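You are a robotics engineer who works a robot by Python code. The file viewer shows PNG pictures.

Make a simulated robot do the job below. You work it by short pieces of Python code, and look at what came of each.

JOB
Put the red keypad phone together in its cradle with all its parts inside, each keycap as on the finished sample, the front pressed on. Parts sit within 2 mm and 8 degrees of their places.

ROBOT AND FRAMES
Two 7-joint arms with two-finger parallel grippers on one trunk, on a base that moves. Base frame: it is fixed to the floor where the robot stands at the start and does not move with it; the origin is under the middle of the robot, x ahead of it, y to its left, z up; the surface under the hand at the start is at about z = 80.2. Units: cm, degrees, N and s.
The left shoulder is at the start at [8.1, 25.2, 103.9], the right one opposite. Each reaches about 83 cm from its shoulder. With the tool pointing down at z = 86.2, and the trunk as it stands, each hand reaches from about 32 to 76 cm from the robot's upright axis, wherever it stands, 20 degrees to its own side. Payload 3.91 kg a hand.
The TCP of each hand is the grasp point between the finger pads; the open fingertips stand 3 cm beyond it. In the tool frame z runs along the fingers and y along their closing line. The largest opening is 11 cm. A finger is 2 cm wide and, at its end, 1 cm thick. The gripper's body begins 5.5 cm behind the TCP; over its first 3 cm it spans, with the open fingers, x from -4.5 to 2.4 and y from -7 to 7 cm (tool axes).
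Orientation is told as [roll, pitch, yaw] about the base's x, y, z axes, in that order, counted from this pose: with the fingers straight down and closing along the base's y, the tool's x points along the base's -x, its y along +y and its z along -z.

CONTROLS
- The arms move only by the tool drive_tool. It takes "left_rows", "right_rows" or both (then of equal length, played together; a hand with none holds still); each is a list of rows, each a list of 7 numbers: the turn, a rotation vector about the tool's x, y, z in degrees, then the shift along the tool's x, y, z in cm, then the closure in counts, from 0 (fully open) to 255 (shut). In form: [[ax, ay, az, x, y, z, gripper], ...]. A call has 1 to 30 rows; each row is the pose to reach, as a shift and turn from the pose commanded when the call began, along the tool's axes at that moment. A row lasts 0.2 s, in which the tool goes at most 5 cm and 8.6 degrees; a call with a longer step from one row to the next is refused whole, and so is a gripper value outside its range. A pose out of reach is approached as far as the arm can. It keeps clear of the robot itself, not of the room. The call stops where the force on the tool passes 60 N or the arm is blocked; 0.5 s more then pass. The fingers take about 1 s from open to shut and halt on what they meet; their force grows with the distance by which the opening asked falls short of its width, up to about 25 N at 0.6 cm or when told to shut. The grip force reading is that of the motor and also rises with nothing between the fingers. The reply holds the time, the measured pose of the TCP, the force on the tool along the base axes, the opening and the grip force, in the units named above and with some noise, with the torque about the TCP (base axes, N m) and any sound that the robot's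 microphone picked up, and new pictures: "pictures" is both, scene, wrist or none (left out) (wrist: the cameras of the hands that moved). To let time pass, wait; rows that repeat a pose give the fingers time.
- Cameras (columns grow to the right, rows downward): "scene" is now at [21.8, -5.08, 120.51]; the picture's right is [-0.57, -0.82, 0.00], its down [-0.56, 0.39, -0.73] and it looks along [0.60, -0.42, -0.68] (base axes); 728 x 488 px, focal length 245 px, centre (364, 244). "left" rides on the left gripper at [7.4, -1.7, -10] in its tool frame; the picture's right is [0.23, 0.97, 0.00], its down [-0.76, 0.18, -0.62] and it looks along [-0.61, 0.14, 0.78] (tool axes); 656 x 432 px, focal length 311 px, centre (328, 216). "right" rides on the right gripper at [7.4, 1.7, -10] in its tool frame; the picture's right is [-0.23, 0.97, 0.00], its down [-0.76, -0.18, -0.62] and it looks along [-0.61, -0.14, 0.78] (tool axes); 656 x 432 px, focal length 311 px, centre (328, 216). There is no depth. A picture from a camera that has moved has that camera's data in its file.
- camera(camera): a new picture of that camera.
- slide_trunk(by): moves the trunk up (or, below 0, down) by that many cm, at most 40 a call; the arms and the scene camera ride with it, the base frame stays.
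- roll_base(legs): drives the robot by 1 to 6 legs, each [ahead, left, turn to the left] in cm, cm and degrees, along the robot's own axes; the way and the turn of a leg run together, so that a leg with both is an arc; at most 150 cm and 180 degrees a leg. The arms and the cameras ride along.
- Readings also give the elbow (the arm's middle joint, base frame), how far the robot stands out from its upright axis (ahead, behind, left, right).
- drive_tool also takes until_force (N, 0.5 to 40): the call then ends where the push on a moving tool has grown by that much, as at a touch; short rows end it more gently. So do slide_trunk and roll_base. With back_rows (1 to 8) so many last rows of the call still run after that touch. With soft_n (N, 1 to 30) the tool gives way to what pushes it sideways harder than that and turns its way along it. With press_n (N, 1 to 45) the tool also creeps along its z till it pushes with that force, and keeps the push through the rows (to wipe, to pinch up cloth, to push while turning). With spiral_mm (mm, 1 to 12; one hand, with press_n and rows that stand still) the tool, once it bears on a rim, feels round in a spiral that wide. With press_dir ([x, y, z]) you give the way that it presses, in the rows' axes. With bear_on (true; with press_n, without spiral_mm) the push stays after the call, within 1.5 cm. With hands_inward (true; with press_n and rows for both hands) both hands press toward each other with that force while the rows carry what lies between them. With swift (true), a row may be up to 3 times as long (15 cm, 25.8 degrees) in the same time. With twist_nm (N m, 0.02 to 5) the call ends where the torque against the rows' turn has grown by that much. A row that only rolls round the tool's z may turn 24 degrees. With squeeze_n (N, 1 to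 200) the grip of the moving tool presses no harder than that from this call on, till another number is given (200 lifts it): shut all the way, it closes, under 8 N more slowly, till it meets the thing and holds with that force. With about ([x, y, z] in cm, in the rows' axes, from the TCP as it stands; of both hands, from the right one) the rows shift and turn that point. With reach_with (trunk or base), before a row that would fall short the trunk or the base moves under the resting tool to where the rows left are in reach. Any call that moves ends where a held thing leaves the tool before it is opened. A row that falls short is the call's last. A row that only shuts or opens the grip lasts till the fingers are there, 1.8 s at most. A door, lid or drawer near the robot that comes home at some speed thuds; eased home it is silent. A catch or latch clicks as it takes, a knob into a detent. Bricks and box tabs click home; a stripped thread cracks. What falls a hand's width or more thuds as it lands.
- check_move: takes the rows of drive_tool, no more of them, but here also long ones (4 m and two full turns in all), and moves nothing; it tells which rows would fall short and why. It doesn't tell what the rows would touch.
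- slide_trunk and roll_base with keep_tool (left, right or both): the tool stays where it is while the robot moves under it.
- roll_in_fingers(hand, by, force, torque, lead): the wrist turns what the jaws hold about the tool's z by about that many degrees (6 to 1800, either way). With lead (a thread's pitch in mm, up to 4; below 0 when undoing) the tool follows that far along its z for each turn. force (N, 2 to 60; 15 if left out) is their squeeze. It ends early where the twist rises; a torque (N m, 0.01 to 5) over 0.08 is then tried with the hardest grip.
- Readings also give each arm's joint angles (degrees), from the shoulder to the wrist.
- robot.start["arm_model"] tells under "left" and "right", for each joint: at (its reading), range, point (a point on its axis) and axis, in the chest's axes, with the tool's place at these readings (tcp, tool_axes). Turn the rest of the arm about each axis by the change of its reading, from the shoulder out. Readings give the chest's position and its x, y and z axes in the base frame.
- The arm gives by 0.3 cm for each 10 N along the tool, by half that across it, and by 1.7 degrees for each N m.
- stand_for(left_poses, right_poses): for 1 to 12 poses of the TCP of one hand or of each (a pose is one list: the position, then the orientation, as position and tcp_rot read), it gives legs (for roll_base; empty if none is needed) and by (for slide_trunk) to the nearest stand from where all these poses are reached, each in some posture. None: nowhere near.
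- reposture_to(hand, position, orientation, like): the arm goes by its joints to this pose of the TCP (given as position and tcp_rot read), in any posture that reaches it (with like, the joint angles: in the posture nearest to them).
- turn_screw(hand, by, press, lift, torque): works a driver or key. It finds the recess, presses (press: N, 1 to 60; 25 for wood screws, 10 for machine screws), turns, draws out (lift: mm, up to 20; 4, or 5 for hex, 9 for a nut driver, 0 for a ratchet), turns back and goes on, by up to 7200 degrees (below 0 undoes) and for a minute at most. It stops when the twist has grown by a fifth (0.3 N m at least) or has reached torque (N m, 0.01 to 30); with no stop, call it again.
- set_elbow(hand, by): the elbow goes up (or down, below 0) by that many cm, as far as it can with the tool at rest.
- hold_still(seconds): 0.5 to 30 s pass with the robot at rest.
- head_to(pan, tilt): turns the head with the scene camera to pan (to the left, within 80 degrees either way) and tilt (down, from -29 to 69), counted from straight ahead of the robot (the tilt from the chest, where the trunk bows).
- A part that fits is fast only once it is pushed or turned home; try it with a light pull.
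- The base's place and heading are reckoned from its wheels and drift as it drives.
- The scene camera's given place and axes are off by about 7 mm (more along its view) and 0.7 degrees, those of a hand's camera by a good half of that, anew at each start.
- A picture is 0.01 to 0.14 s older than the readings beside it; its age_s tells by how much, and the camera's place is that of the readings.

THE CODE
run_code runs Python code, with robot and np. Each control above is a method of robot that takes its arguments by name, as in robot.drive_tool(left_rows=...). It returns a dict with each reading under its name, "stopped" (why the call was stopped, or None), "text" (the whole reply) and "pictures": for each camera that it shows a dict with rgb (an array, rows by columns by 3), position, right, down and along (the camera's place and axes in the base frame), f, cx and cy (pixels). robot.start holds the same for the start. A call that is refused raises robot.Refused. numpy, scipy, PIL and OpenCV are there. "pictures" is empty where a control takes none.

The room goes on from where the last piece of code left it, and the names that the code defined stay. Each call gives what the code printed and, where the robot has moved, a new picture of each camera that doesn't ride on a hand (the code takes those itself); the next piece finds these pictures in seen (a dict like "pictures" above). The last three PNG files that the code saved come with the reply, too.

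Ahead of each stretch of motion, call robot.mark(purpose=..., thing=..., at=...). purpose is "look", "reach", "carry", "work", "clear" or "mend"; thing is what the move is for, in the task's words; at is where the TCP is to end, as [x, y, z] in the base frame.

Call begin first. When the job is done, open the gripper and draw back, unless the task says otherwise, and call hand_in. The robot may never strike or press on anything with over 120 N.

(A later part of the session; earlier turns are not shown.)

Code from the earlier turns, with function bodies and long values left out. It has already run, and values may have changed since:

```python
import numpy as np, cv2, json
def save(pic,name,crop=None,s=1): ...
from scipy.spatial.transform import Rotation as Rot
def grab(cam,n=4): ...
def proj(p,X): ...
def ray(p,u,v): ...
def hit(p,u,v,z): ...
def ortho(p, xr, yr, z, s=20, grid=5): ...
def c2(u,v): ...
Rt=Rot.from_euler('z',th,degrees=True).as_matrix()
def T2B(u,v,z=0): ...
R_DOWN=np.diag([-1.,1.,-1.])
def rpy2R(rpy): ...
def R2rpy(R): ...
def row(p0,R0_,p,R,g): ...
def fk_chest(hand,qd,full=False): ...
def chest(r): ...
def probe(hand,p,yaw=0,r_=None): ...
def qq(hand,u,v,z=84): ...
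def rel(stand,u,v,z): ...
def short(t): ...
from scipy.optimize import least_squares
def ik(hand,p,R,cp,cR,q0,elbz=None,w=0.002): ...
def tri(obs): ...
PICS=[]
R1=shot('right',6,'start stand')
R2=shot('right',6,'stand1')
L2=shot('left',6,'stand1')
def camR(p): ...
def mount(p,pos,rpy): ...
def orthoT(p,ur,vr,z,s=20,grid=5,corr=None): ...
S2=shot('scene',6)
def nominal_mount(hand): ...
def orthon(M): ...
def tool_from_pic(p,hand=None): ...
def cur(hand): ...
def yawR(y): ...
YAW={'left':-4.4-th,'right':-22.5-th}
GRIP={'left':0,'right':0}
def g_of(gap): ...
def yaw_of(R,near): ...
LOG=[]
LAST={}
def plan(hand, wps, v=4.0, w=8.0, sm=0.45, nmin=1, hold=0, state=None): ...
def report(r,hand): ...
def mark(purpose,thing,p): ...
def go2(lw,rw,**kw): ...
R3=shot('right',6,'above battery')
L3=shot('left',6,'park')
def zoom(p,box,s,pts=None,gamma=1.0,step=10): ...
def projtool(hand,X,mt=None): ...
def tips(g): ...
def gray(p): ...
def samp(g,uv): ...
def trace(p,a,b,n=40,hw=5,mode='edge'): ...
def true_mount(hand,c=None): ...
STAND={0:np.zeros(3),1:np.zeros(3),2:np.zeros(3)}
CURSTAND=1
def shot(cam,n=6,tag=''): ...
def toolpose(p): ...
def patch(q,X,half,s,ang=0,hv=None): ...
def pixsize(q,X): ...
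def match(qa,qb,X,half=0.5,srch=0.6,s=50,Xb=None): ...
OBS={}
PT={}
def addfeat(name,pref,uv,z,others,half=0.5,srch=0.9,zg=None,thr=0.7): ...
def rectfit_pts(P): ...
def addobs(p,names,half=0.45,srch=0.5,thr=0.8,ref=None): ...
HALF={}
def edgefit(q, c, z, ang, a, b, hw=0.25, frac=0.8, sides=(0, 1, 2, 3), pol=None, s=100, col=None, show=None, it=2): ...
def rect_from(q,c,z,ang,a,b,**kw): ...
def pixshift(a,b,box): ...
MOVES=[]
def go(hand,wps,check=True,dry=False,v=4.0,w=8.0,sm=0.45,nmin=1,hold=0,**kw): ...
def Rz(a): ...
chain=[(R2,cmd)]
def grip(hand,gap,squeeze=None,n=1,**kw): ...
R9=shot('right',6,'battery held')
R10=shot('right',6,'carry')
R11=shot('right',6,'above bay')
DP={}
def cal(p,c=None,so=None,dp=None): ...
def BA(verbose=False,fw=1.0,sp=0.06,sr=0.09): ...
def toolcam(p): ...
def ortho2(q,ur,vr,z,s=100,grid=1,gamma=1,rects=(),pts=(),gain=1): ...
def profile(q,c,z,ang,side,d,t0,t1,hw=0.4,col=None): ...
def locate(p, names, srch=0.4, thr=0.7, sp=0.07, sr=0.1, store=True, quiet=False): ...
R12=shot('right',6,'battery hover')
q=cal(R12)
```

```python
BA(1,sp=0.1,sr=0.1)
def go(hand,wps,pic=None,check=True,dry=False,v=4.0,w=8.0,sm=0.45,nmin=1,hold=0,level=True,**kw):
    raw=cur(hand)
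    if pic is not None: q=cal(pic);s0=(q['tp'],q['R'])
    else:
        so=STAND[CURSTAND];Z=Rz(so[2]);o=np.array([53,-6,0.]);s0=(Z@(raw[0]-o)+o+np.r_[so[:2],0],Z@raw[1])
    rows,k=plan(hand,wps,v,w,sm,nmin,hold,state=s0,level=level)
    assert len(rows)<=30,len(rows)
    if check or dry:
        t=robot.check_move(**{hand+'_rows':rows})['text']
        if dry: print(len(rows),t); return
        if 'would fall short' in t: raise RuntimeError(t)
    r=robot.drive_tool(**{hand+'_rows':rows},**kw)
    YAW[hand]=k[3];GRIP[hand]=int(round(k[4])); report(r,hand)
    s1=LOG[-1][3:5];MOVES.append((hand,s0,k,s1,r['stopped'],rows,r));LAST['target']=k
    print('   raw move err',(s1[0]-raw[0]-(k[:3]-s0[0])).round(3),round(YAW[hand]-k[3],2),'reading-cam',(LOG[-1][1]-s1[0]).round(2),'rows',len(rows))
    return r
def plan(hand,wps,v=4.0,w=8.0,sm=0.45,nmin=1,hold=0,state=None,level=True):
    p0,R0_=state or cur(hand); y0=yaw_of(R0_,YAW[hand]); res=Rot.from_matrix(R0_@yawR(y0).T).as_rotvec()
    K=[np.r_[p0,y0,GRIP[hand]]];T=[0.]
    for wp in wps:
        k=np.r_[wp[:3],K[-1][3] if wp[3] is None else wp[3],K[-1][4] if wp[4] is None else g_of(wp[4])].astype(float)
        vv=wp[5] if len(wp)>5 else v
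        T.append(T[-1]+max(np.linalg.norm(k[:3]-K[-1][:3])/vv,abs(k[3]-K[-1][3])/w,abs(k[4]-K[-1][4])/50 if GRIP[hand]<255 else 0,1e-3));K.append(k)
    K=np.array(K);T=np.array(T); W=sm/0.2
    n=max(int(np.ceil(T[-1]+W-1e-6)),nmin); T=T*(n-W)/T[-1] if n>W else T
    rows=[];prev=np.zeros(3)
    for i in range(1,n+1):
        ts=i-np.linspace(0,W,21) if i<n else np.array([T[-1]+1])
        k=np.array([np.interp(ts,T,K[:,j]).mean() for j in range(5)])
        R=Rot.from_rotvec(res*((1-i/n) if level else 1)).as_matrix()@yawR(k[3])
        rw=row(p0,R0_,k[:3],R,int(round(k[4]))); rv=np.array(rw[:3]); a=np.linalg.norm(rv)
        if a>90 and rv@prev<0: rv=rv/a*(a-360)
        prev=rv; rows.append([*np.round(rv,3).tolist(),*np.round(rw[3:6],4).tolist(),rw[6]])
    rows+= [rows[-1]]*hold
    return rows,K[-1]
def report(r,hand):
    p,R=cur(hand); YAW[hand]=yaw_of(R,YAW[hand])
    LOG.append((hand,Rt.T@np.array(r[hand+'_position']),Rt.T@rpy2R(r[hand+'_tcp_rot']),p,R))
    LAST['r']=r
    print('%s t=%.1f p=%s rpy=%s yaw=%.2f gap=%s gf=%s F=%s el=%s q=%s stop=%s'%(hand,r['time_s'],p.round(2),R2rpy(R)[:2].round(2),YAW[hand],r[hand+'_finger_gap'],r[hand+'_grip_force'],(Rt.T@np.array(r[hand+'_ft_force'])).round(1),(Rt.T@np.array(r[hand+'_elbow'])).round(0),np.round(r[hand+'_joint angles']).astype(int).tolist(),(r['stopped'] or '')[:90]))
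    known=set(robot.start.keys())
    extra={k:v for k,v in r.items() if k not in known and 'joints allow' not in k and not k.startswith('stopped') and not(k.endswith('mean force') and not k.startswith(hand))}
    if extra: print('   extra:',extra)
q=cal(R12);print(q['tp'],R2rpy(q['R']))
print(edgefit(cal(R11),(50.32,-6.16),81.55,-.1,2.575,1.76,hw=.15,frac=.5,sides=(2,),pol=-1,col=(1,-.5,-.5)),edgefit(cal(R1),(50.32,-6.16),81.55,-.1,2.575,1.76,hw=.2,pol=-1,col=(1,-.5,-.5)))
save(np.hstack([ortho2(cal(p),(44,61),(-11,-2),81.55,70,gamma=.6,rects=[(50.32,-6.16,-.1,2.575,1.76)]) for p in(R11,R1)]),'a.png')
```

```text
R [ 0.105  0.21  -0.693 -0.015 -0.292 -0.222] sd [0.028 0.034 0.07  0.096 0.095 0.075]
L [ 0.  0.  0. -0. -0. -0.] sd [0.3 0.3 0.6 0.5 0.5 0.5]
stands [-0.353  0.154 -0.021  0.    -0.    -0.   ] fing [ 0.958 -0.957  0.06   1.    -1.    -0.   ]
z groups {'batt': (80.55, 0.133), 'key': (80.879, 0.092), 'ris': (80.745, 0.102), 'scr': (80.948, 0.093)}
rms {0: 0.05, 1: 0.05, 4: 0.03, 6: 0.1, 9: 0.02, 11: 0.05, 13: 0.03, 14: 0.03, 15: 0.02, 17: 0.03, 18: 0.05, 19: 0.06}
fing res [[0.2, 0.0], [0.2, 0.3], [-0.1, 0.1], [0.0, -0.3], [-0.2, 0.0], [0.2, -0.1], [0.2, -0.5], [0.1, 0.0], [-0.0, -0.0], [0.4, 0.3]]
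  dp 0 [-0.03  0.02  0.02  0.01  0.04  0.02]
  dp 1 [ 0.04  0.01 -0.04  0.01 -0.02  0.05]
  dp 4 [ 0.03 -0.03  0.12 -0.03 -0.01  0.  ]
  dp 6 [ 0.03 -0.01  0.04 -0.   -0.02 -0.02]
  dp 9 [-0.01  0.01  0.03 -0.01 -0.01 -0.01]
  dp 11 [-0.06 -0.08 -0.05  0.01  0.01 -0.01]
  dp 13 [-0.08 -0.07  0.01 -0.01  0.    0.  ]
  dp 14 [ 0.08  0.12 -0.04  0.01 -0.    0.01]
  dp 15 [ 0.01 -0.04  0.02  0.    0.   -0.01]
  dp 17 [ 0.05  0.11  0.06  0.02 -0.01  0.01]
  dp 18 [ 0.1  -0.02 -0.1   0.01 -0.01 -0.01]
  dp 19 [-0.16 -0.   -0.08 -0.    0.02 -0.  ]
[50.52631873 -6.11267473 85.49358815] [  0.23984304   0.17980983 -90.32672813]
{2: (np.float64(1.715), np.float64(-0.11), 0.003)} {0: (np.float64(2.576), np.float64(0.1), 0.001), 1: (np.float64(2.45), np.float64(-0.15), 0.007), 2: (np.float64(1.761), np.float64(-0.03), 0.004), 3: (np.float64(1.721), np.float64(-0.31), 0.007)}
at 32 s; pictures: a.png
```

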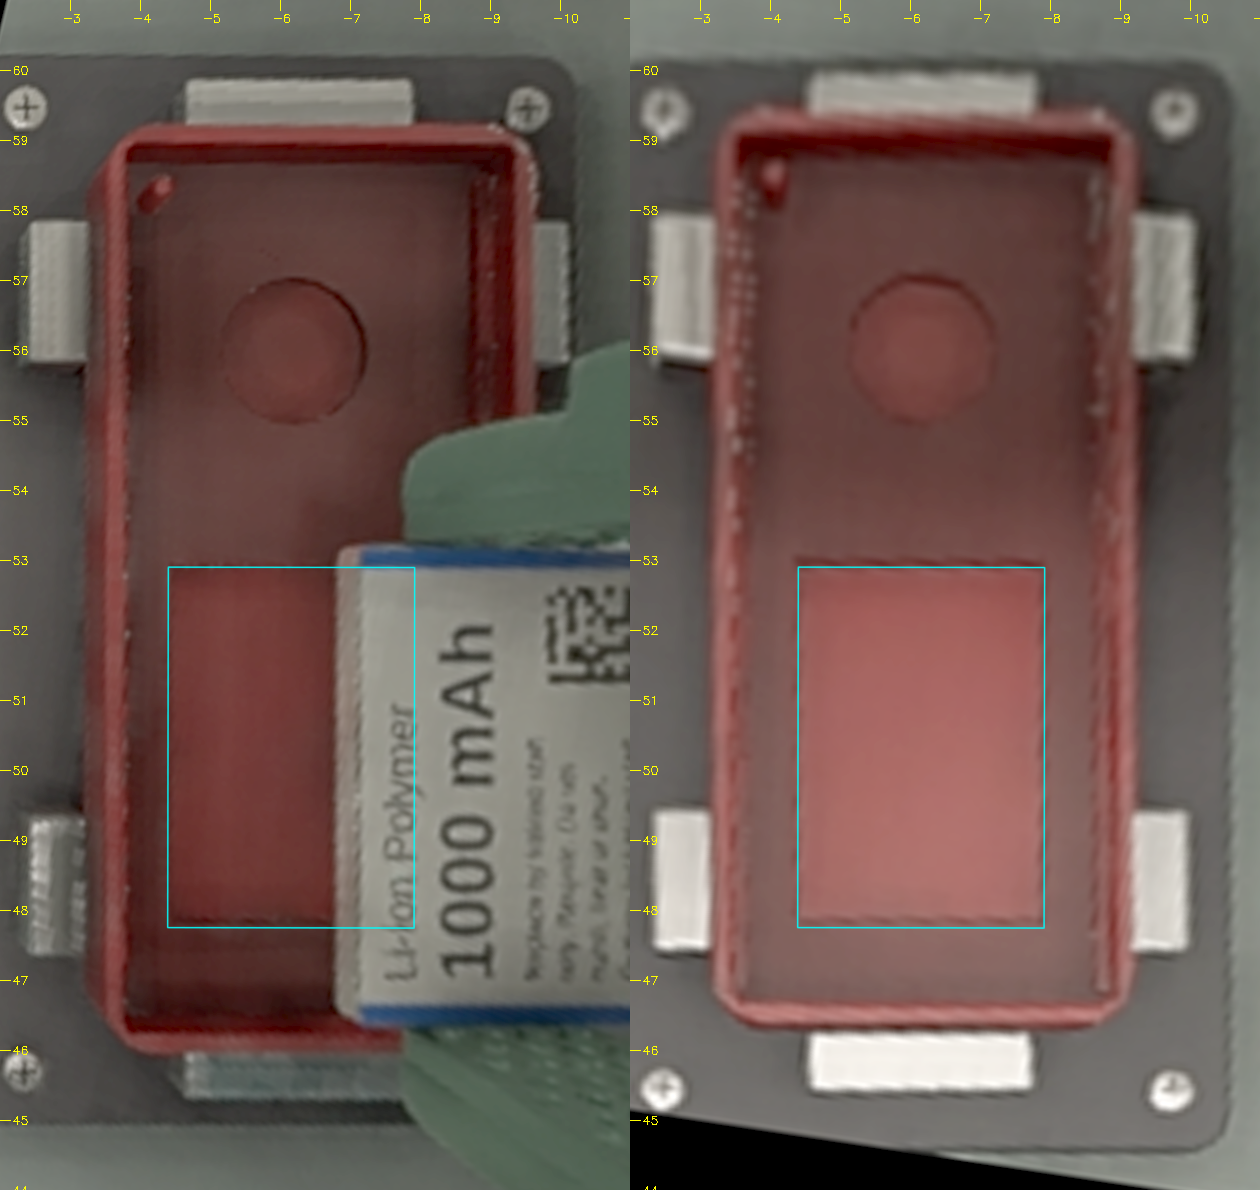

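```python
import inspect
SCR=['scr0','scr1','scr2','scr3']
def gauge():
    P=np.array([PT[n] for n in SCR]);d=P[2]+P[3]-P[0]-P[1];return P.mean(0),np.degrees(np.arctan2(d[1],d[0]))
G0=gauge();print(G0)
_BA=BA
def BA(verbose=False,**kw):
    kw.setdefault('sp',0.1);kw.setdefault('sr',0.1);_BA(verbose,**kw)
    c,a=gauge();Z=Rz(G0[1]-a);T=lambda X:Z@(X-c)+G0[0]
    new={}
    for i in list(DP):
        p=PICS[i];q=cal(p);tp,R=T(q['tp']),Z@q['R'];q0=cal(p,dp=np.zeros(6));Zs=Rz(STAND[p['stand']][2])
        new[i]=np.r_[Zs.T@(tp-q0['tp']),Zs.T@Rot.from_matrix(R@q0['R'].T).as_rotvec(degrees=True)]
    DP.update(new)
    for n in PT:
        if len(OBS.get(n,()))>1: PT[n]=T(PT[n])
    print('gauge shift',(G0[0]-c).round(3),round(G0[1]-a,3))
r=go('right',[(50.38,-6.10,85.25,269.6,None,.15),(50.38,-6.10,85.0,269.6,None,.15)],pic=R12,sm=.2,level=False,until_force=3)
R13=shot('right',6,'battery hover');print(locate(R13,SCR))
q=cal(R13);print(q['tp'],R2rpy(q['R']))
save(ortho2(q,(44,61),(-11,-1),81.62,75,gamma=.6,rects=[(50.40,-6.16,-.1,2.575,1.76)]),'a.png')
```

```text
(array([52.564519  , -6.16912563, 80.94847536]), np.float64(-0.2049188639725751))
right t=33.2 p=[50.17 -5.9  85.16] rpy=[0.29 0.13] yaw=269.68 gap=4.93 gf=11.9 F=[ 0.2  0.1 -0.5] el=[ 67. -32. 105.] q=[126, 21, -92, 132, 91, -88, -141] stop=
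   raw move err [-0.37   0.194  0.089] 0.08 reading-cam [-0.06 -0.11 -0.02] rows 5
located 20 dp [ 0.026 -0.086 -0.079  0.077  0.055 -0.003] n 3 rms 0.12 []
['scr1', 'scr2', 'scr3']
[50.19538817 -5.98977557 85.08496737] [  0.23483195   0.21152895 -90.3198293 ]
at 33 s; pictures: scene, a.png
```

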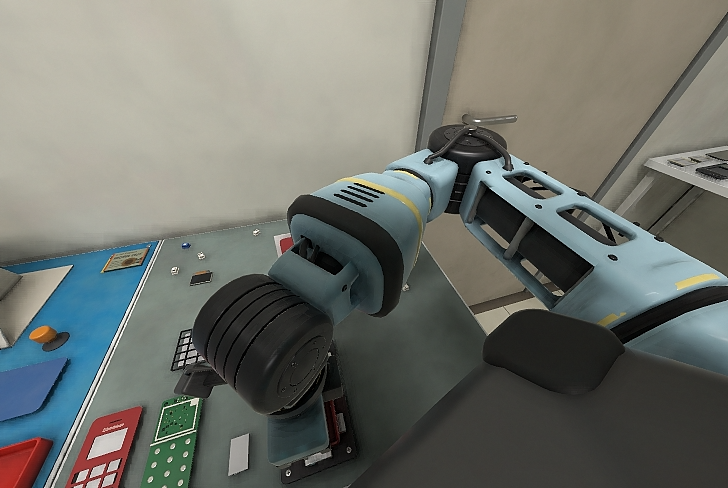

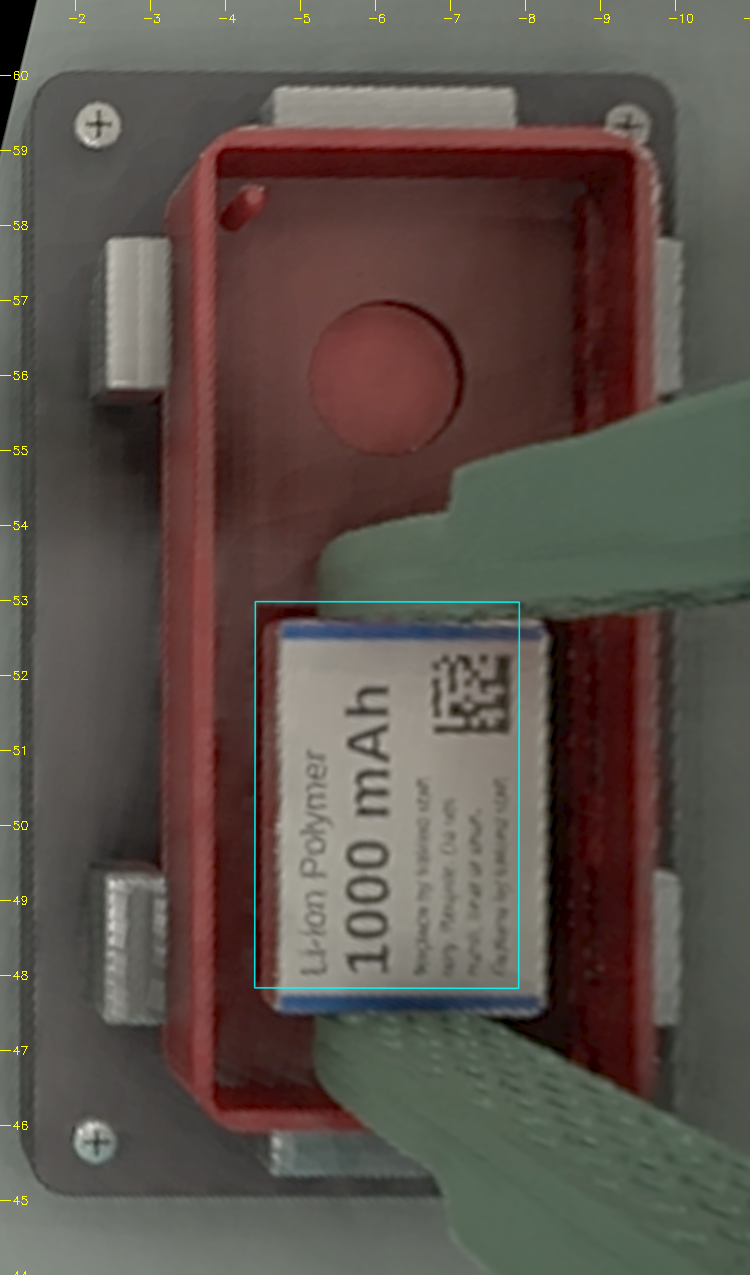

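```python
ps=[robot.camera(camera='right')['pictures']['right'] for i in range(16)]
ref=ps[0]
for p in ps: print(p['age_s'],p['position'],pixshift(ref,p,(400,60,520,130)))
for m in MOVES:
    r_=m[6];c_,cR_=chest(r_);a,b=fk_chest('right',r_['right_joint angles']);p=Rt.T@(c_+cR_@a)
    print(r_['time_s'],r_['chest position'],r_['chest axes'][0],r_['robot x, y, heading'],r_['right_joint angles'],'fk',p.round(2),'read',(Rt.T@np.array(r_['right_position'])).round(2),'cam',m[3][0].round(2))
```

```text
0.048 [ 48.43 -18.67  95.21] [-0.  0.]
0.048 [ 48.43 -18.67  95.21] [ 0. -0.]
0.048 [ 48.43 -18.67  95.21] [-0.01  0.01]
0.048 [ 48.43 -18.67  95.21] [-0.  0.]
0.048 [ 48.43 -18.67  95.21] [ 0. -0.]
0.048 [ 48.43 -18.67  95.21] [-0.    0.01]
0.048 [ 48.43 -18.67  95.21] [ 0. -0.]
0.048 [ 48.43 -18.67  95.21] [-0. -0.]
0.048 [ 48.43 -18.67  95.21] [ 0. -0.]
0.048 [ 48.43 -18.67  95.21] [-0. -0.]
0.048 [ 48.43 -18.67  95.21] [-0.02  0.01]
0.048 [ 48.43 -18.67  95.21] [-0.01  0.  ]
0.048 [ 48.43 -18.67  95.21] [-0.01  0.  ]
0.048 [ 48.43 -18.67  95.21] [-0.    0.01]
0.048 [ 48.43 -18.67  95.21] [0. 0.]
0.048 [ 48.43 -18.67  95.21] [-0.    0.01]
19.9 [18.53, -18.21, 105.11] [0.8306, -0.0645, -0.5531] [12.32, -17.75, -4.4] [126.5, 16.5, -101.9, 46.8, 99.8, -83.8, 68.2] fk [89.51 -8.46 83.29] read [89.52 -8.44 83.19] cam [89.51 -8.44 83.16]
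20.8 [18.54, -18.21, 105.11] [0.8306, -0.0645, -0.5531] [12.32, -17.75, -4.4] [126.7, 17.0, -101.8, 47.7, 99.7, -83.9, 69.1] fk [89.42 -8.59 83.46] read [89.41 -8.63 83.32] cam [89.38 -8.5  83.33]
27.7 [18.61, -18.17, 105.0] [0.8301, -0.0644, -0.5539] [12.32, -17.75, -4.4] [136.9, 56.4, -91.5, 126.3, 101.7, -93.3, -91.4] fk [ 64.89 -20.86  92.01] read [ 64.79 -20.89  91.97] cam [ 64.9  -21.04  91.83]
30.7 [18.55, -18.14, 104.9] [0.8305, -0.0645, -0.5533] [12.32, -17.75, -4.4] [131.0, 22.2, -87.0, 131.2, 99.1, -90.2, -142.4] fk [50.45 -6.36 89.45] read [50.47 -6.38 89.53] cam [50.39 -6.31 89.58]
32.0 [18.55, -18.16, 104.9] [0.8305, -0.0644, -0.5534] [12.32, -17.75, -4.4] [126.7, 21.9, -91.3, 131.7, 91.8, -88.0, -141.7] fk [50.49 -6.11 85.48] read [50.59 -6.19 85.68] cam [50.69 -6.11 85.57]
33.2 [18.55, -18.15, 104.9] [0.8305, -0.0645, -0.5533] [12.32, -17.75, -4.4] [126.3, 21.3, -91.8, 131.9, 91.1, -87.8, -141.0] fk [50.14 -6.01 85.06] read [50.11 -6.01 85.14] cam [50.17 -5.9  85.16]
at 33 s; pictures: none, as the robot has not moved
```

```python
def fk_r(r_,hand,full=False):
    c_,cR_=chest(r_);cR_=orthon(cR_);a,b,pp,ax=fk_chest(hand,r_[hand+'_joint angles'],True);p=Rt.T@(c_+cR_@a);R=Rt.T@cR_@orthon(b)
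    if not full: return p,R
    pp=(pp@cR_.T+c_)@Rt;ax=ax@cR_.T@Rt
    return p,R,np.vstack([np.cross(ax,p-pp).T*np.pi/180,ax.T])
c_=chain[-1][1];c_=(c_[0]+np.array([-0.53,-0.12,0.02]),c_[1]);qp=np.array([128.0,17.4,-102.4,48.8,100.2,-84.6,69.5])
for k,m in enumerate(MOVES):
    if k>0:
        rw=m[5][-1];c_=(c_[0]+c_[1]@np.array(rw[3:6]),c_[1]@Rot.from_rotvec(rw[:3],degrees=True).as_matrix())
    p,R,J=fk_r(m[6],'right',True);e=np.r_[p-c_[0],Rot.from_matrix(R@c_[1].T).as_rotvec(degrees=True)]
    qn=np.array(m[6]['right_joint angles'])
    print(m[6]['time_s'],'err',e.round(2),'joint err',(np.linalg.pinv(J)@e).round(2),'dq',(qn-qp).round(1));qp=qn
```

```text
19.9 err [-0.04 -0.    0.04 -0.17  0.12  0.05] joint err [ 0.04 -0.1  -0.04 -0.1   0.03 -0.24 -0.05] dq [-1.5 -0.9  0.5 -2.  -0.4  0.8 -1.3]
20.8 err [ 0.01 -0.04  0.01 -0.02  0.16  0.11] joint err [-0.02 -0.05  0.03 -0.23  0.1  -0.17 -0.29] dq [ 0.2  0.5  0.1  0.9 -0.1 -0.1  0.9]
27.7 err [-0.04  0.11  0.02  0.02  0.41 -0.08] joint err [-0.04 -0.21  0.04 -0.26  0.4  -0.02  0.06] dq [  10.2   39.4   10.3   78.6    2.    -9.4 -160.5]
30.7 err [-0.03 -0.02 -0.12 -0.33  0.15 -0.27] joint err [-0.09 -0.14 -0.18 -0.14  0.11 -0.07  0.24] dq [ -5.9 -34.2   4.5   4.9  -2.6   3.1 -51. ]
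32.0 err [ 0.09  0.01 -0.21 -0.15 -0.08 -0.19] joint err [-0.15 -0.05 -0.3  -0.17 -0.3   0.    0.07] dq [-4.3 -0.3 -4.3  0.5 -7.3  2.2  0.7]
33.2 err [-0.11  0.1  -0.14 -0.23 -0.11 -0.02] joint err [-0.06 -0.46 -0.22 -0.14 -0.15 -0.09  0.34] dq [-0.4 -0.6 -0.5  0.2 -0.7  0.2  0.7]
at 33 s; pictures: none, as the robot has not moved
```

```python
CMD={'right':c_}
p,R=fk_r(LAST['r'],'right');q=cal(R13);offs=q['tp']-p;print('fk->vision',offs.round(3),'cmd',(c_[0]+offs).round(3),R2rpy(c_[1]).round(2))
def cmd_apply(hand,rw):
    c=CMD[hand];CMD[hand]=(c[0]+c[1]@np.array(rw[3:6]),c[1]@Rot.from_rotvec(rw[:3],degrees=True).as_matrix())
def cmderr(r_,hand):
    p,R,J=fk_r(r_,hand,True);c=CMD[hand];e=np.r_[p-c[0],Rot.from_matrix(R@c[1].T).as_rotvec(degrees=True)]
    return e,np.linalg.pinv(J)@e
rows,k=plan('right',[(50.38,-6.10,85.05,None,None,.1)],sm=.2,hold=4,state=(c_[0]+offs,c_[1]),level=False)
print(np.array(rows))
r=robot.drive_tool(right_rows=rows,until_force=3);cmd_apply('right',rows[-1]);report(r,'right');print(cmderr(r,'right'),r['right_joint angles'])
R14=shot('right',6,'battery hover');print(locate(R14,SCR))
q=cal(R14);print(q['tp'],R2rpy(q['R']),q['tp']-fk_r(r,'right')[0])
```

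```text
fk->vision [0.057 0.018 0.025] cmd [50.31  -6.088 85.221] [  0.14   0.29 -90.22]
[[ -0.      -0.       0.      -0.0032   0.0174   0.0428 255.    ]
 [ -0.      -0.       0.      -0.0097   0.0521   0.1285 255.    ]
 [ -0.      -0.       0.      -0.013    0.0695   0.1714 255.    ]
 [ -0.      -0.       0.      -0.013    0.0695   0.1714 255.    ]
 [ -0.      -0.       0.      -0.013    0.0695   0.1714 255.    ]
 [ -0.      -0.       0.      -0.013    0.0695   0.1714 255.    ]
 [ -0.      -0.       0.      -0.013    0.0695   0.1714 255.    ]]
right t=34.8 p=[50.31 -6.04 84.97] rpy=[0.37 0.16] yaw=269.79 gap=4.93 gf=11.9 F=[-0.6 -0.  -0.6] el=[ 67. -32. 105.] q=[126, 21, -92, 132, 91, -88, -141] stop=
   extra: {'right_mean force': [-0.22, 0.09, -0.01]}
(array([-0.0735394 ,  0.11427831, -0.09529208, -0.18825578, -0.14675426, -0.10927507]), array([-0.01407088, -0.43710894, -0.17448424, -0.1775308 , -0.12572964, -0.10079349,  0.36603983])) [126.1, 21.4, -91.9, 131.8, 90.8, -87.8, -141.1]
located 21 dp [-0.068  0.023 -0.045  0.096  0.043 -0.092] n 3 rms 0.16 []
['scr1', 'scr2', 'scr3']
[50.24106703 -6.01740562 84.92400628] [  0.32971622   0.25516323 -90.30491993] [-0.00818882 -0.01335969 -0.00554649]
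at 35 s; pictures: scene
```

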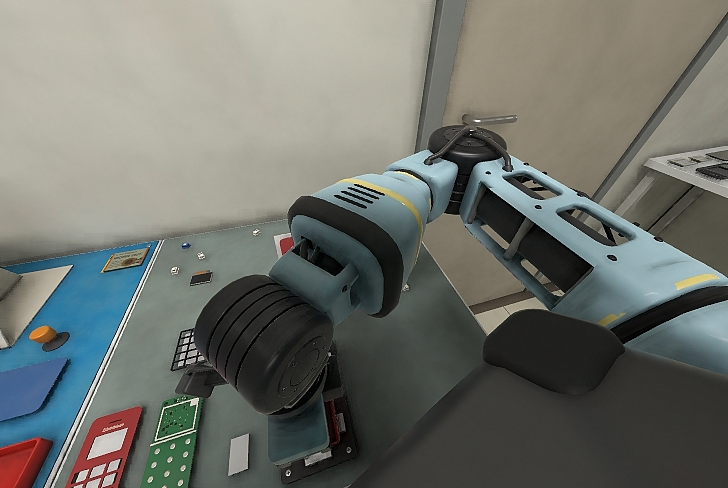

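```python
def nudge(hand,d,dyaw=0,n=3,hold=0,g=None,**kw):
    # small straight move in table axes, from the commanded pose
    R=CMD[hand][1];Z=Rz(-STAND[CURSTAND][2]);rows=[];g=GRIP[hand] if g is None else g
    for i in range(1,n+1):
        t=i/n;t=0.5*t+0.5*(1-np.cos(np.pi*t))/2
        rows.append([*(R.T@np.array([0,0,dyaw*t])).round(3).tolist(),*(R.T@Z@np.array(d,float)*t).round(4).tolist(),g])
    rows+=[rows[-1]]*hold
    r0=LAST['r'];p0,R0_,J=fk_r(r0,hand,True)
    r=robot.drive_tool(**{hand+'_rows':rows},**kw);GRIP[hand]=g;cmd_apply(hand,rows[-1]);report(r,hand)
    p1,R1_=fk_r(r,hand);e,ej=cmderr(r,hand)
    print('   asked',np.round(d,3),dyaw,'fk moved',(p1-p0).round(3),round(Rot.from_matrix(R1_@R0_.T).as_rotvec(degrees=True)[2],2),'dq asked',(np.linalg.pinv(J)@np.r_[d,0,0,dyaw]).round(2),'dq',(np.array(r[hand+'_joint angles'])-r0[hand+'_joint angles']).round(1),'play',ej.round(2))
    return r
r=nudge('right',(0.14,-0.08,0),n=3,until_force=3)
R15=shot('right',6,'battery hover');locate(R15,SCR)
q=cal(R15);print(q['tp'],R2rpy(q['R']),q['tp']-fk_r(r,'right')[0])
save(ortho2(q,(44,61),(-11,-1),81.62,75,gamma=.6,rects=[(50.40,-6.16,-.1,2.575,1.76)]),'a.png')
```

```text
right t=35.9 p=[50.44 -6.19 84.95] rpy=[0.32 0.12] yaw=269.63 gap=4.93 gf=11.9 F=[ 0.1 -0.2  0.1] el=[ 67. -32. 105.] q=[126, 22, -92, 132, 91, -88, -141] stop=
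   asked [ 0.14 -0.08  0.  ] 0 fk moved [ 0.14  -0.141  0.004] -0.0 dq asked [ 0.    0.29 -0.01 -0.01 -0.   -0.   -0.3 ] dq [ 0.   0.4  0.   0.1  0.   0.  -0.3] play [-0.01 -0.32 -0.17 -0.06 -0.13 -0.09  0.37]
located 22 dp [-0.017  0.029 -0.027  0.078  0.05   0.011] n 3 rms 0.10 []
[50.42313934 -6.16208072 84.92805439] [  0.27108761   0.20188452 -90.36251771] [ 0.03408778 -0.01731833 -0.00595663]
at 36 s; pictures: scene, a.png
```

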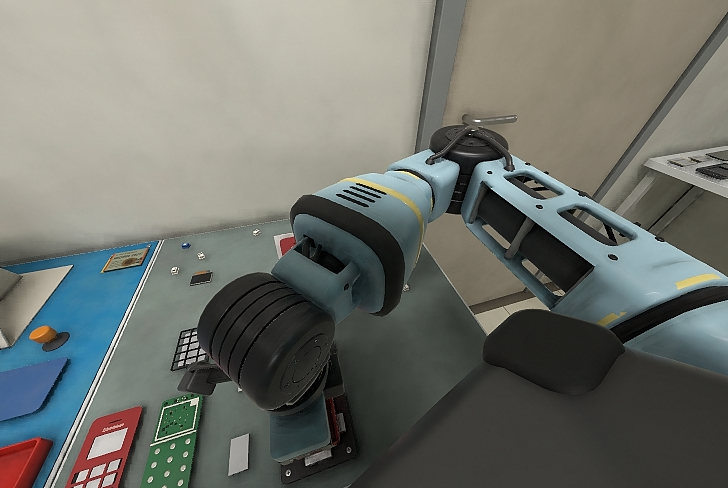

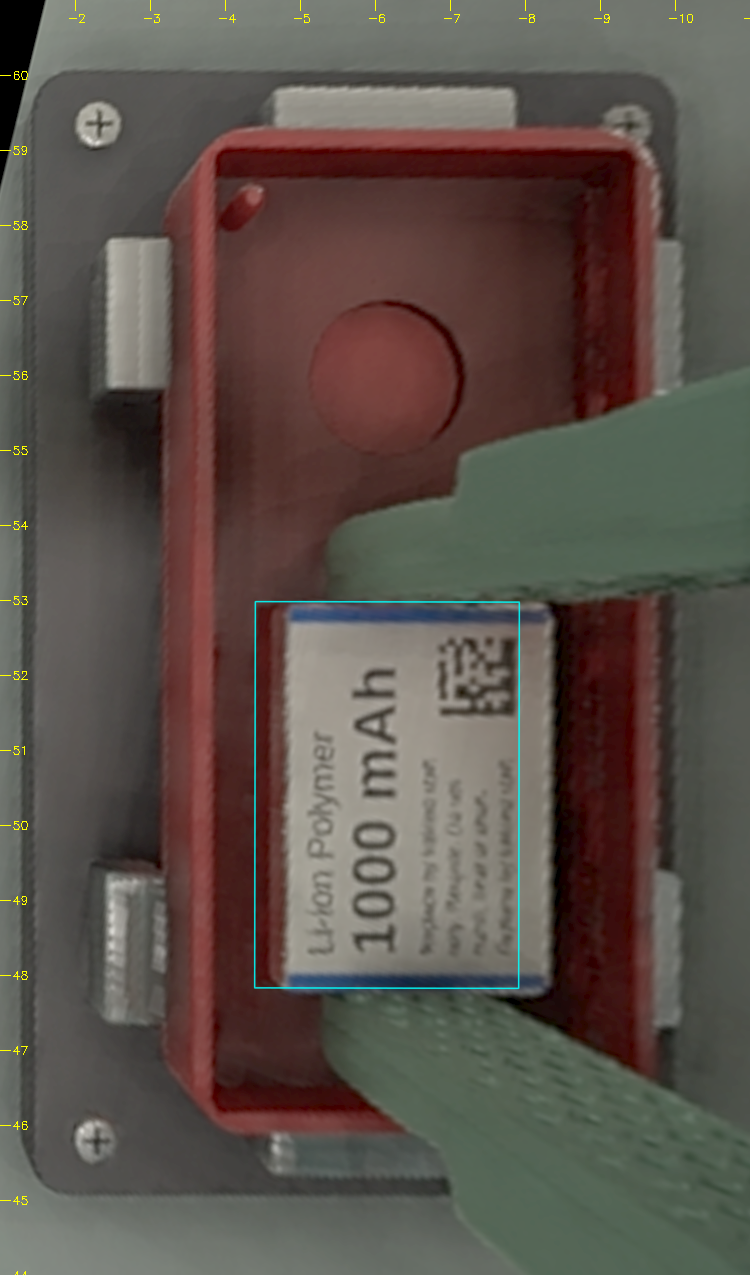

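```python
r=nudge('right',(-0.02,0.05,-0.5),n=8,until_force=2.5)
R16=shot('right',6,'battery down');locate(R16,SCR)
q=cal(R16);print(q['tp'],R2rpy(q['R']),q['tp']-fk_r(r,'right')[0])
print(rect_from(toolcam(R16),(0,0),-2.68,90,2.45,1.66,pol=-1,hw=.15))
save(ortho2(q,(44,61),(-11,-1),81.62,75,gamma=.6,rects=[(50.40,-6.16,-.1,2.575,1.76)]),'a.png')
```

```text
right t=37.4 p=[50.43 -6.15 84.72] rpy=[0.15 0.23] yaw=269.68 gap=4.93 gf=11.5 F=[-0.7  0.9  1.1] el=[ 67. -32. 105.] q=[126, 22, -92, 132, 90, -88, -141] stop=stopped in row 5 (right hand): the force on the tool changed by as much as was asked; the 
   asked [-0.02  0.05 -0.5 ] 0 fk moved [-0.01   0.066 -0.182] 0.01 dq asked [-0.49 -0.13 -0.6  -0.06 -0.86  0.28  0.08] dq [-0.2 -0.1 -0.2 -0.1 -0.3  0.1  0. ] play [ 0.29 -0.32  0.22 -0.11  0.44 -0.26  0.29]
located 23 dp [-0.015  0.05   0.016  0.066  0.019 -0.043] n 3 rms 0.08 []
[50.41260176 -6.09832842 84.73226788] [  0.12798052   0.2957948  -90.36097745] [ 0.03322876 -0.01998979 -0.0198255 ]
(array([0.076 , 0.0515]), np.float64(90.31094227428954), {0: (2.475, 0.42, 0.008), 1: (2.372, -0.21, 0.088), 2: (1.598, 0.61, 0.015), 3: (1.75, 0.14, 0.001)})
at 37 s; pictures: scene, a.png
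```

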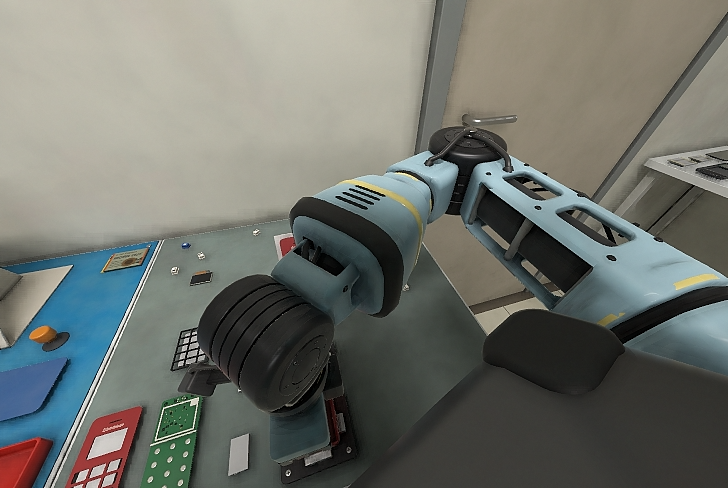

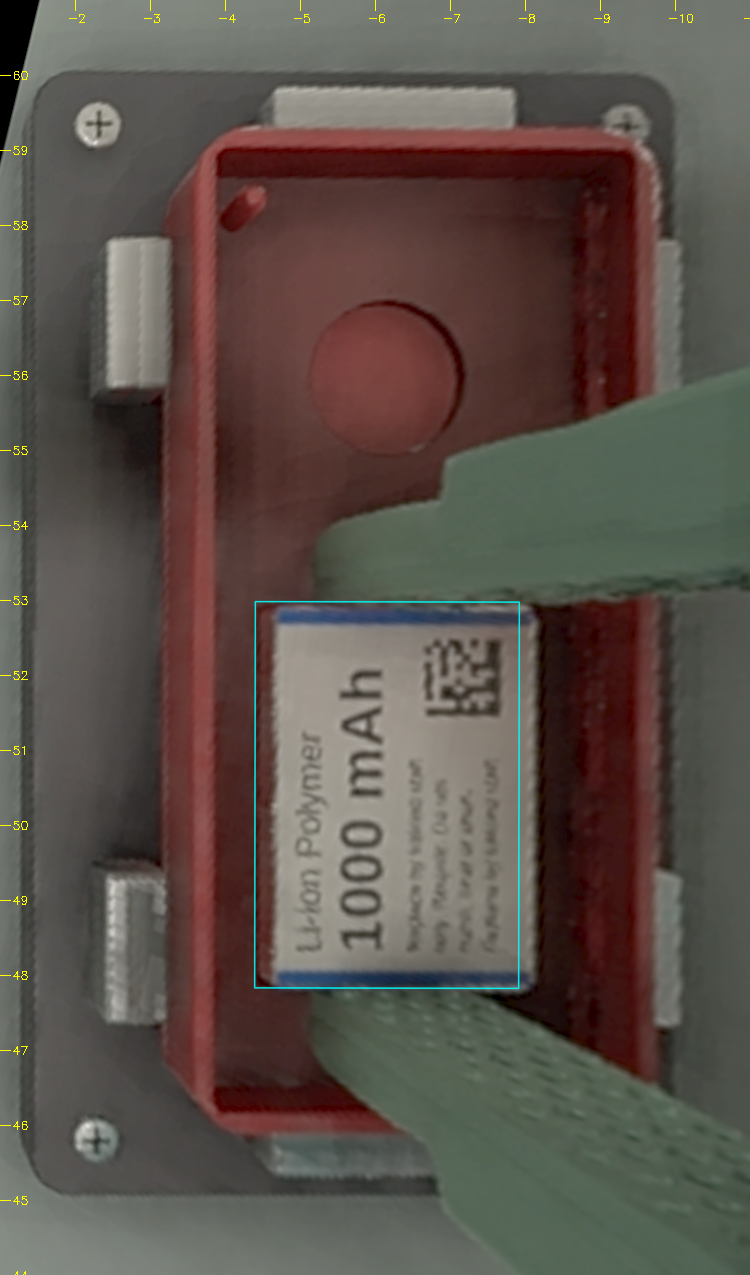

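```python
mark('clear','battery',(50.4,-6.1,88))
r=grip('right',5.3)
r=go('right',[(50.41,-6.1,85.9,None,None,.6),(51.5,-5.6,88.5,None,None,1.5)],pic=R16,sm=.3)
R17=shot('right',6,'battery placed');locate(R17,SCR)
q=cal(R17);print(q['tp'],R2rpy(q['R']),q['tp']-fk_r(r,'right')[0])
save(ortho2(q,(44,61),(-11,-1),81.62,75,gamma=.6,rects=[(50.40,-6.16,-.1,2.575,1.76)]),'a.png')
save(zoom(R17,(220,60,400,200),7,gamma=.6),'b.png')
```

```text
right t=38.1 p=[50.43 -6.15 84.73] rpy=[0.15 0.23] yaw=269.69 gap=5.33 gf=0.1 F=[ 0.1 -0.9  0.7] el=[ 67. -32. 105.] q=[126, 22, -92, 132, 90, -88, -141] stop=
   extra: {'right_mean force': [0.12, -0.68, 0.39]}
right t=39.6 p=[51.29 -5.56 88.51] rpy=[ 0.12 -0.23] yaw=269.66 gap=5.33 gf=0.1 F=[0.2 0.9 0. ] el=[ 67. -32. 107.] q=[129, 22, -88, 129, 97, -90, -144] stop=
   raw move err [-0.226  0.089  0.012] 0.03 reading-cam [ 0.03 -0.16 -0.03] rows 6
located 24 dp [ 0.053 -0.098 -0.015 -0.044  0.053 -0.051] n 4 rms 0.20 []
[51.34358527 -5.65844682 88.48993004] [  0.07047122  -0.27030195 -90.38563326] [0.02031386 0.00909175 0.03649175]
at 40 s; pictures: scene, a.png, b.png
```

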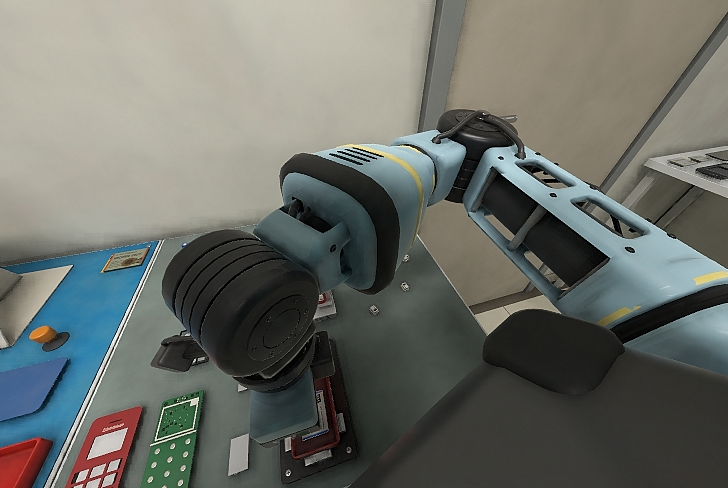

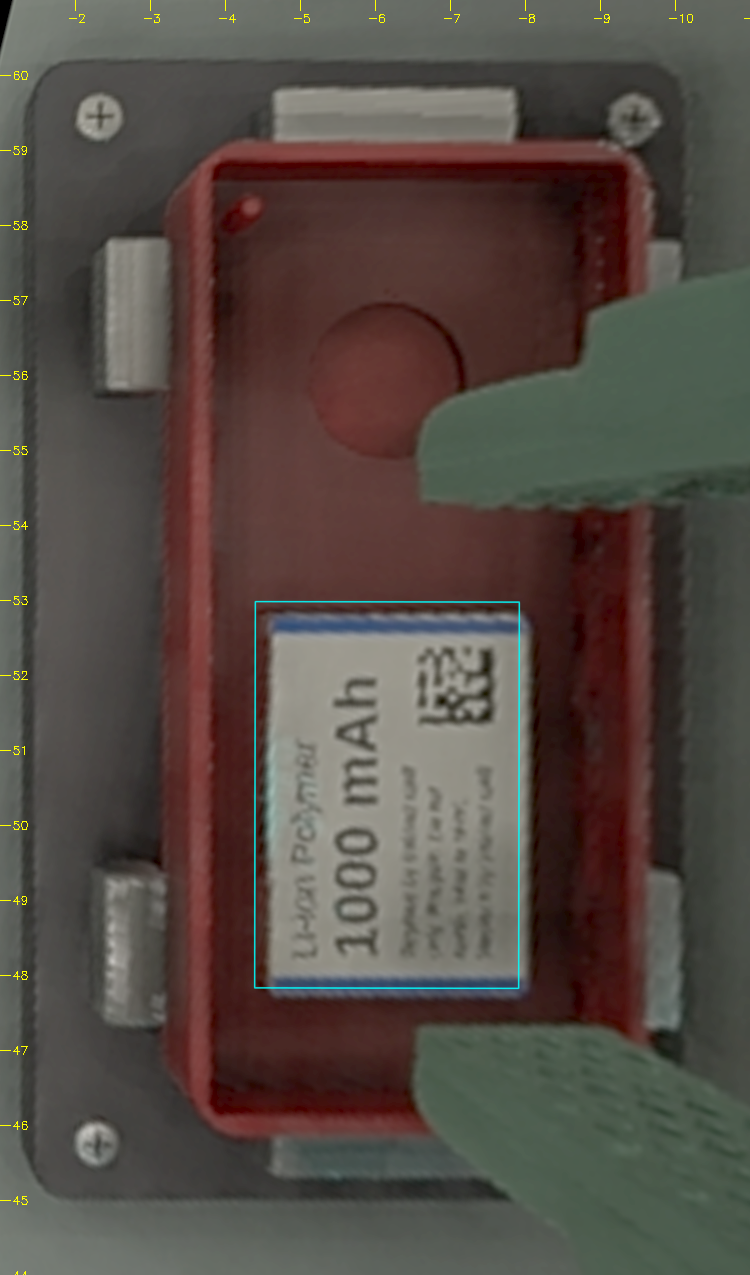

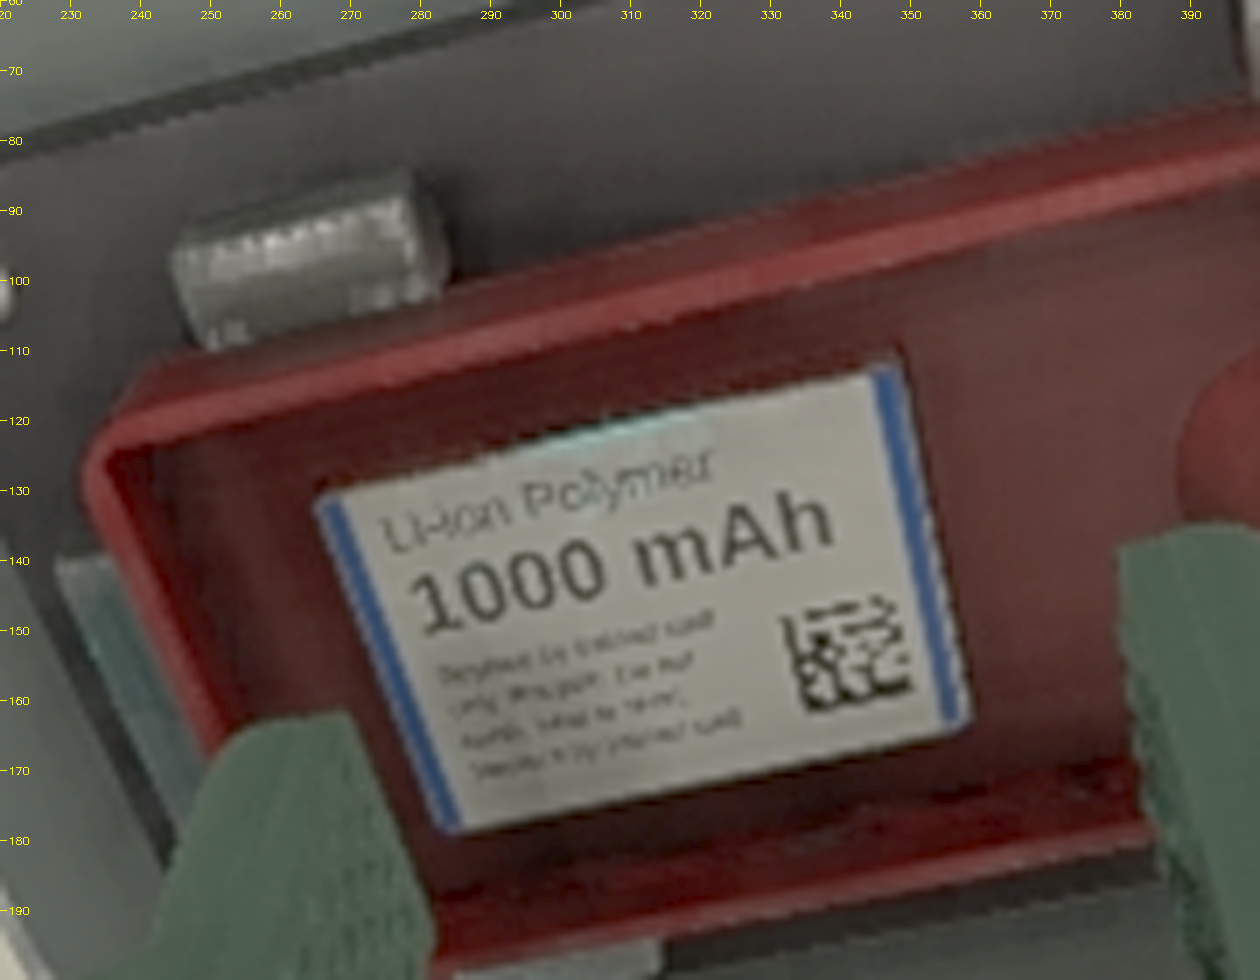

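```python
tq=toolcam(R3)
for uv in[(108,294),(547,225),(62,362),(605,296),(65,368),(600,304)]:
    print(uv,[hit(tq,*uv,z).round(1).tolist() for z in(5.5,7.0,8.0)])
L2['gap']=11
for nm,o in (('TL',[(cal(R2),(420+898/6,968/6)),(cal(L2),(443/2,335/2))]),):
    print(nm,tri(o))
S2t=dict(S2);
for k in('position','right','down','along'): S2t[k]=Rt.T@S2[k]
print('TL',tri([(cal(R2),(420+898/6,968/6)),(S2t,(150+500/4,190+186/4))]))
print('TR',tri([(cal(L2),(313/2,274/2)),(S2t,(150+670/4,190+156/4))]))
save(zoom(L2,(140,10,290,180),6),'a.png')
save(zoom(L3,(0,0,180,150),7),'b.png')
save(zoom(R10,(0,230,130,300),9,gamma=.8),'c.png')
```

```text
(108, 294) [[-2.3, -5.5, 5.5], [-3.8, -3.4, 7.0], [-4.8, -1.9, 8.0]]
(547, 225) [[-2.3, 5.5, 5.5], [-3.8, 4.5, 7.0], [-4.8, 3.8, 8.0]]
(62, 362) [[0.7, -9.6, 5.5], [-1.7, -6.3, 7.0], [-3.3, -4.0, 8.0]]
(605, 296) [[0.8, 7.5, 5.5], [-1.7, 5.9, 7.0], [-3.3, 4.8, 8.0]]
(65, 368) [[1.1, -9.8, 5.5], [-1.4, -6.4, 7.0], [-3.1, -4.2, 8.0]]
(600, 304) [[1.1, 7.5, 5.5], [-1.4, 5.9, 7.0], [-3.1, 4.8, 8.0]]
TL (array([75.5892488 , -4.1089139 , 91.99111399]), [[-0.6, -5.2], [-1.5, 3.0]])
TL (array([76.15538448, -3.88172911, 91.94485438]), [[0.5, 0.4], [0.2, 0.2]])
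TR (array([ 74.241632  , -11.24850793,  93.39176208]), [[-1.1, 0.0], [-0.5, 0.4]])
at 40 s; pictures: a.png, b.png, c.png
```

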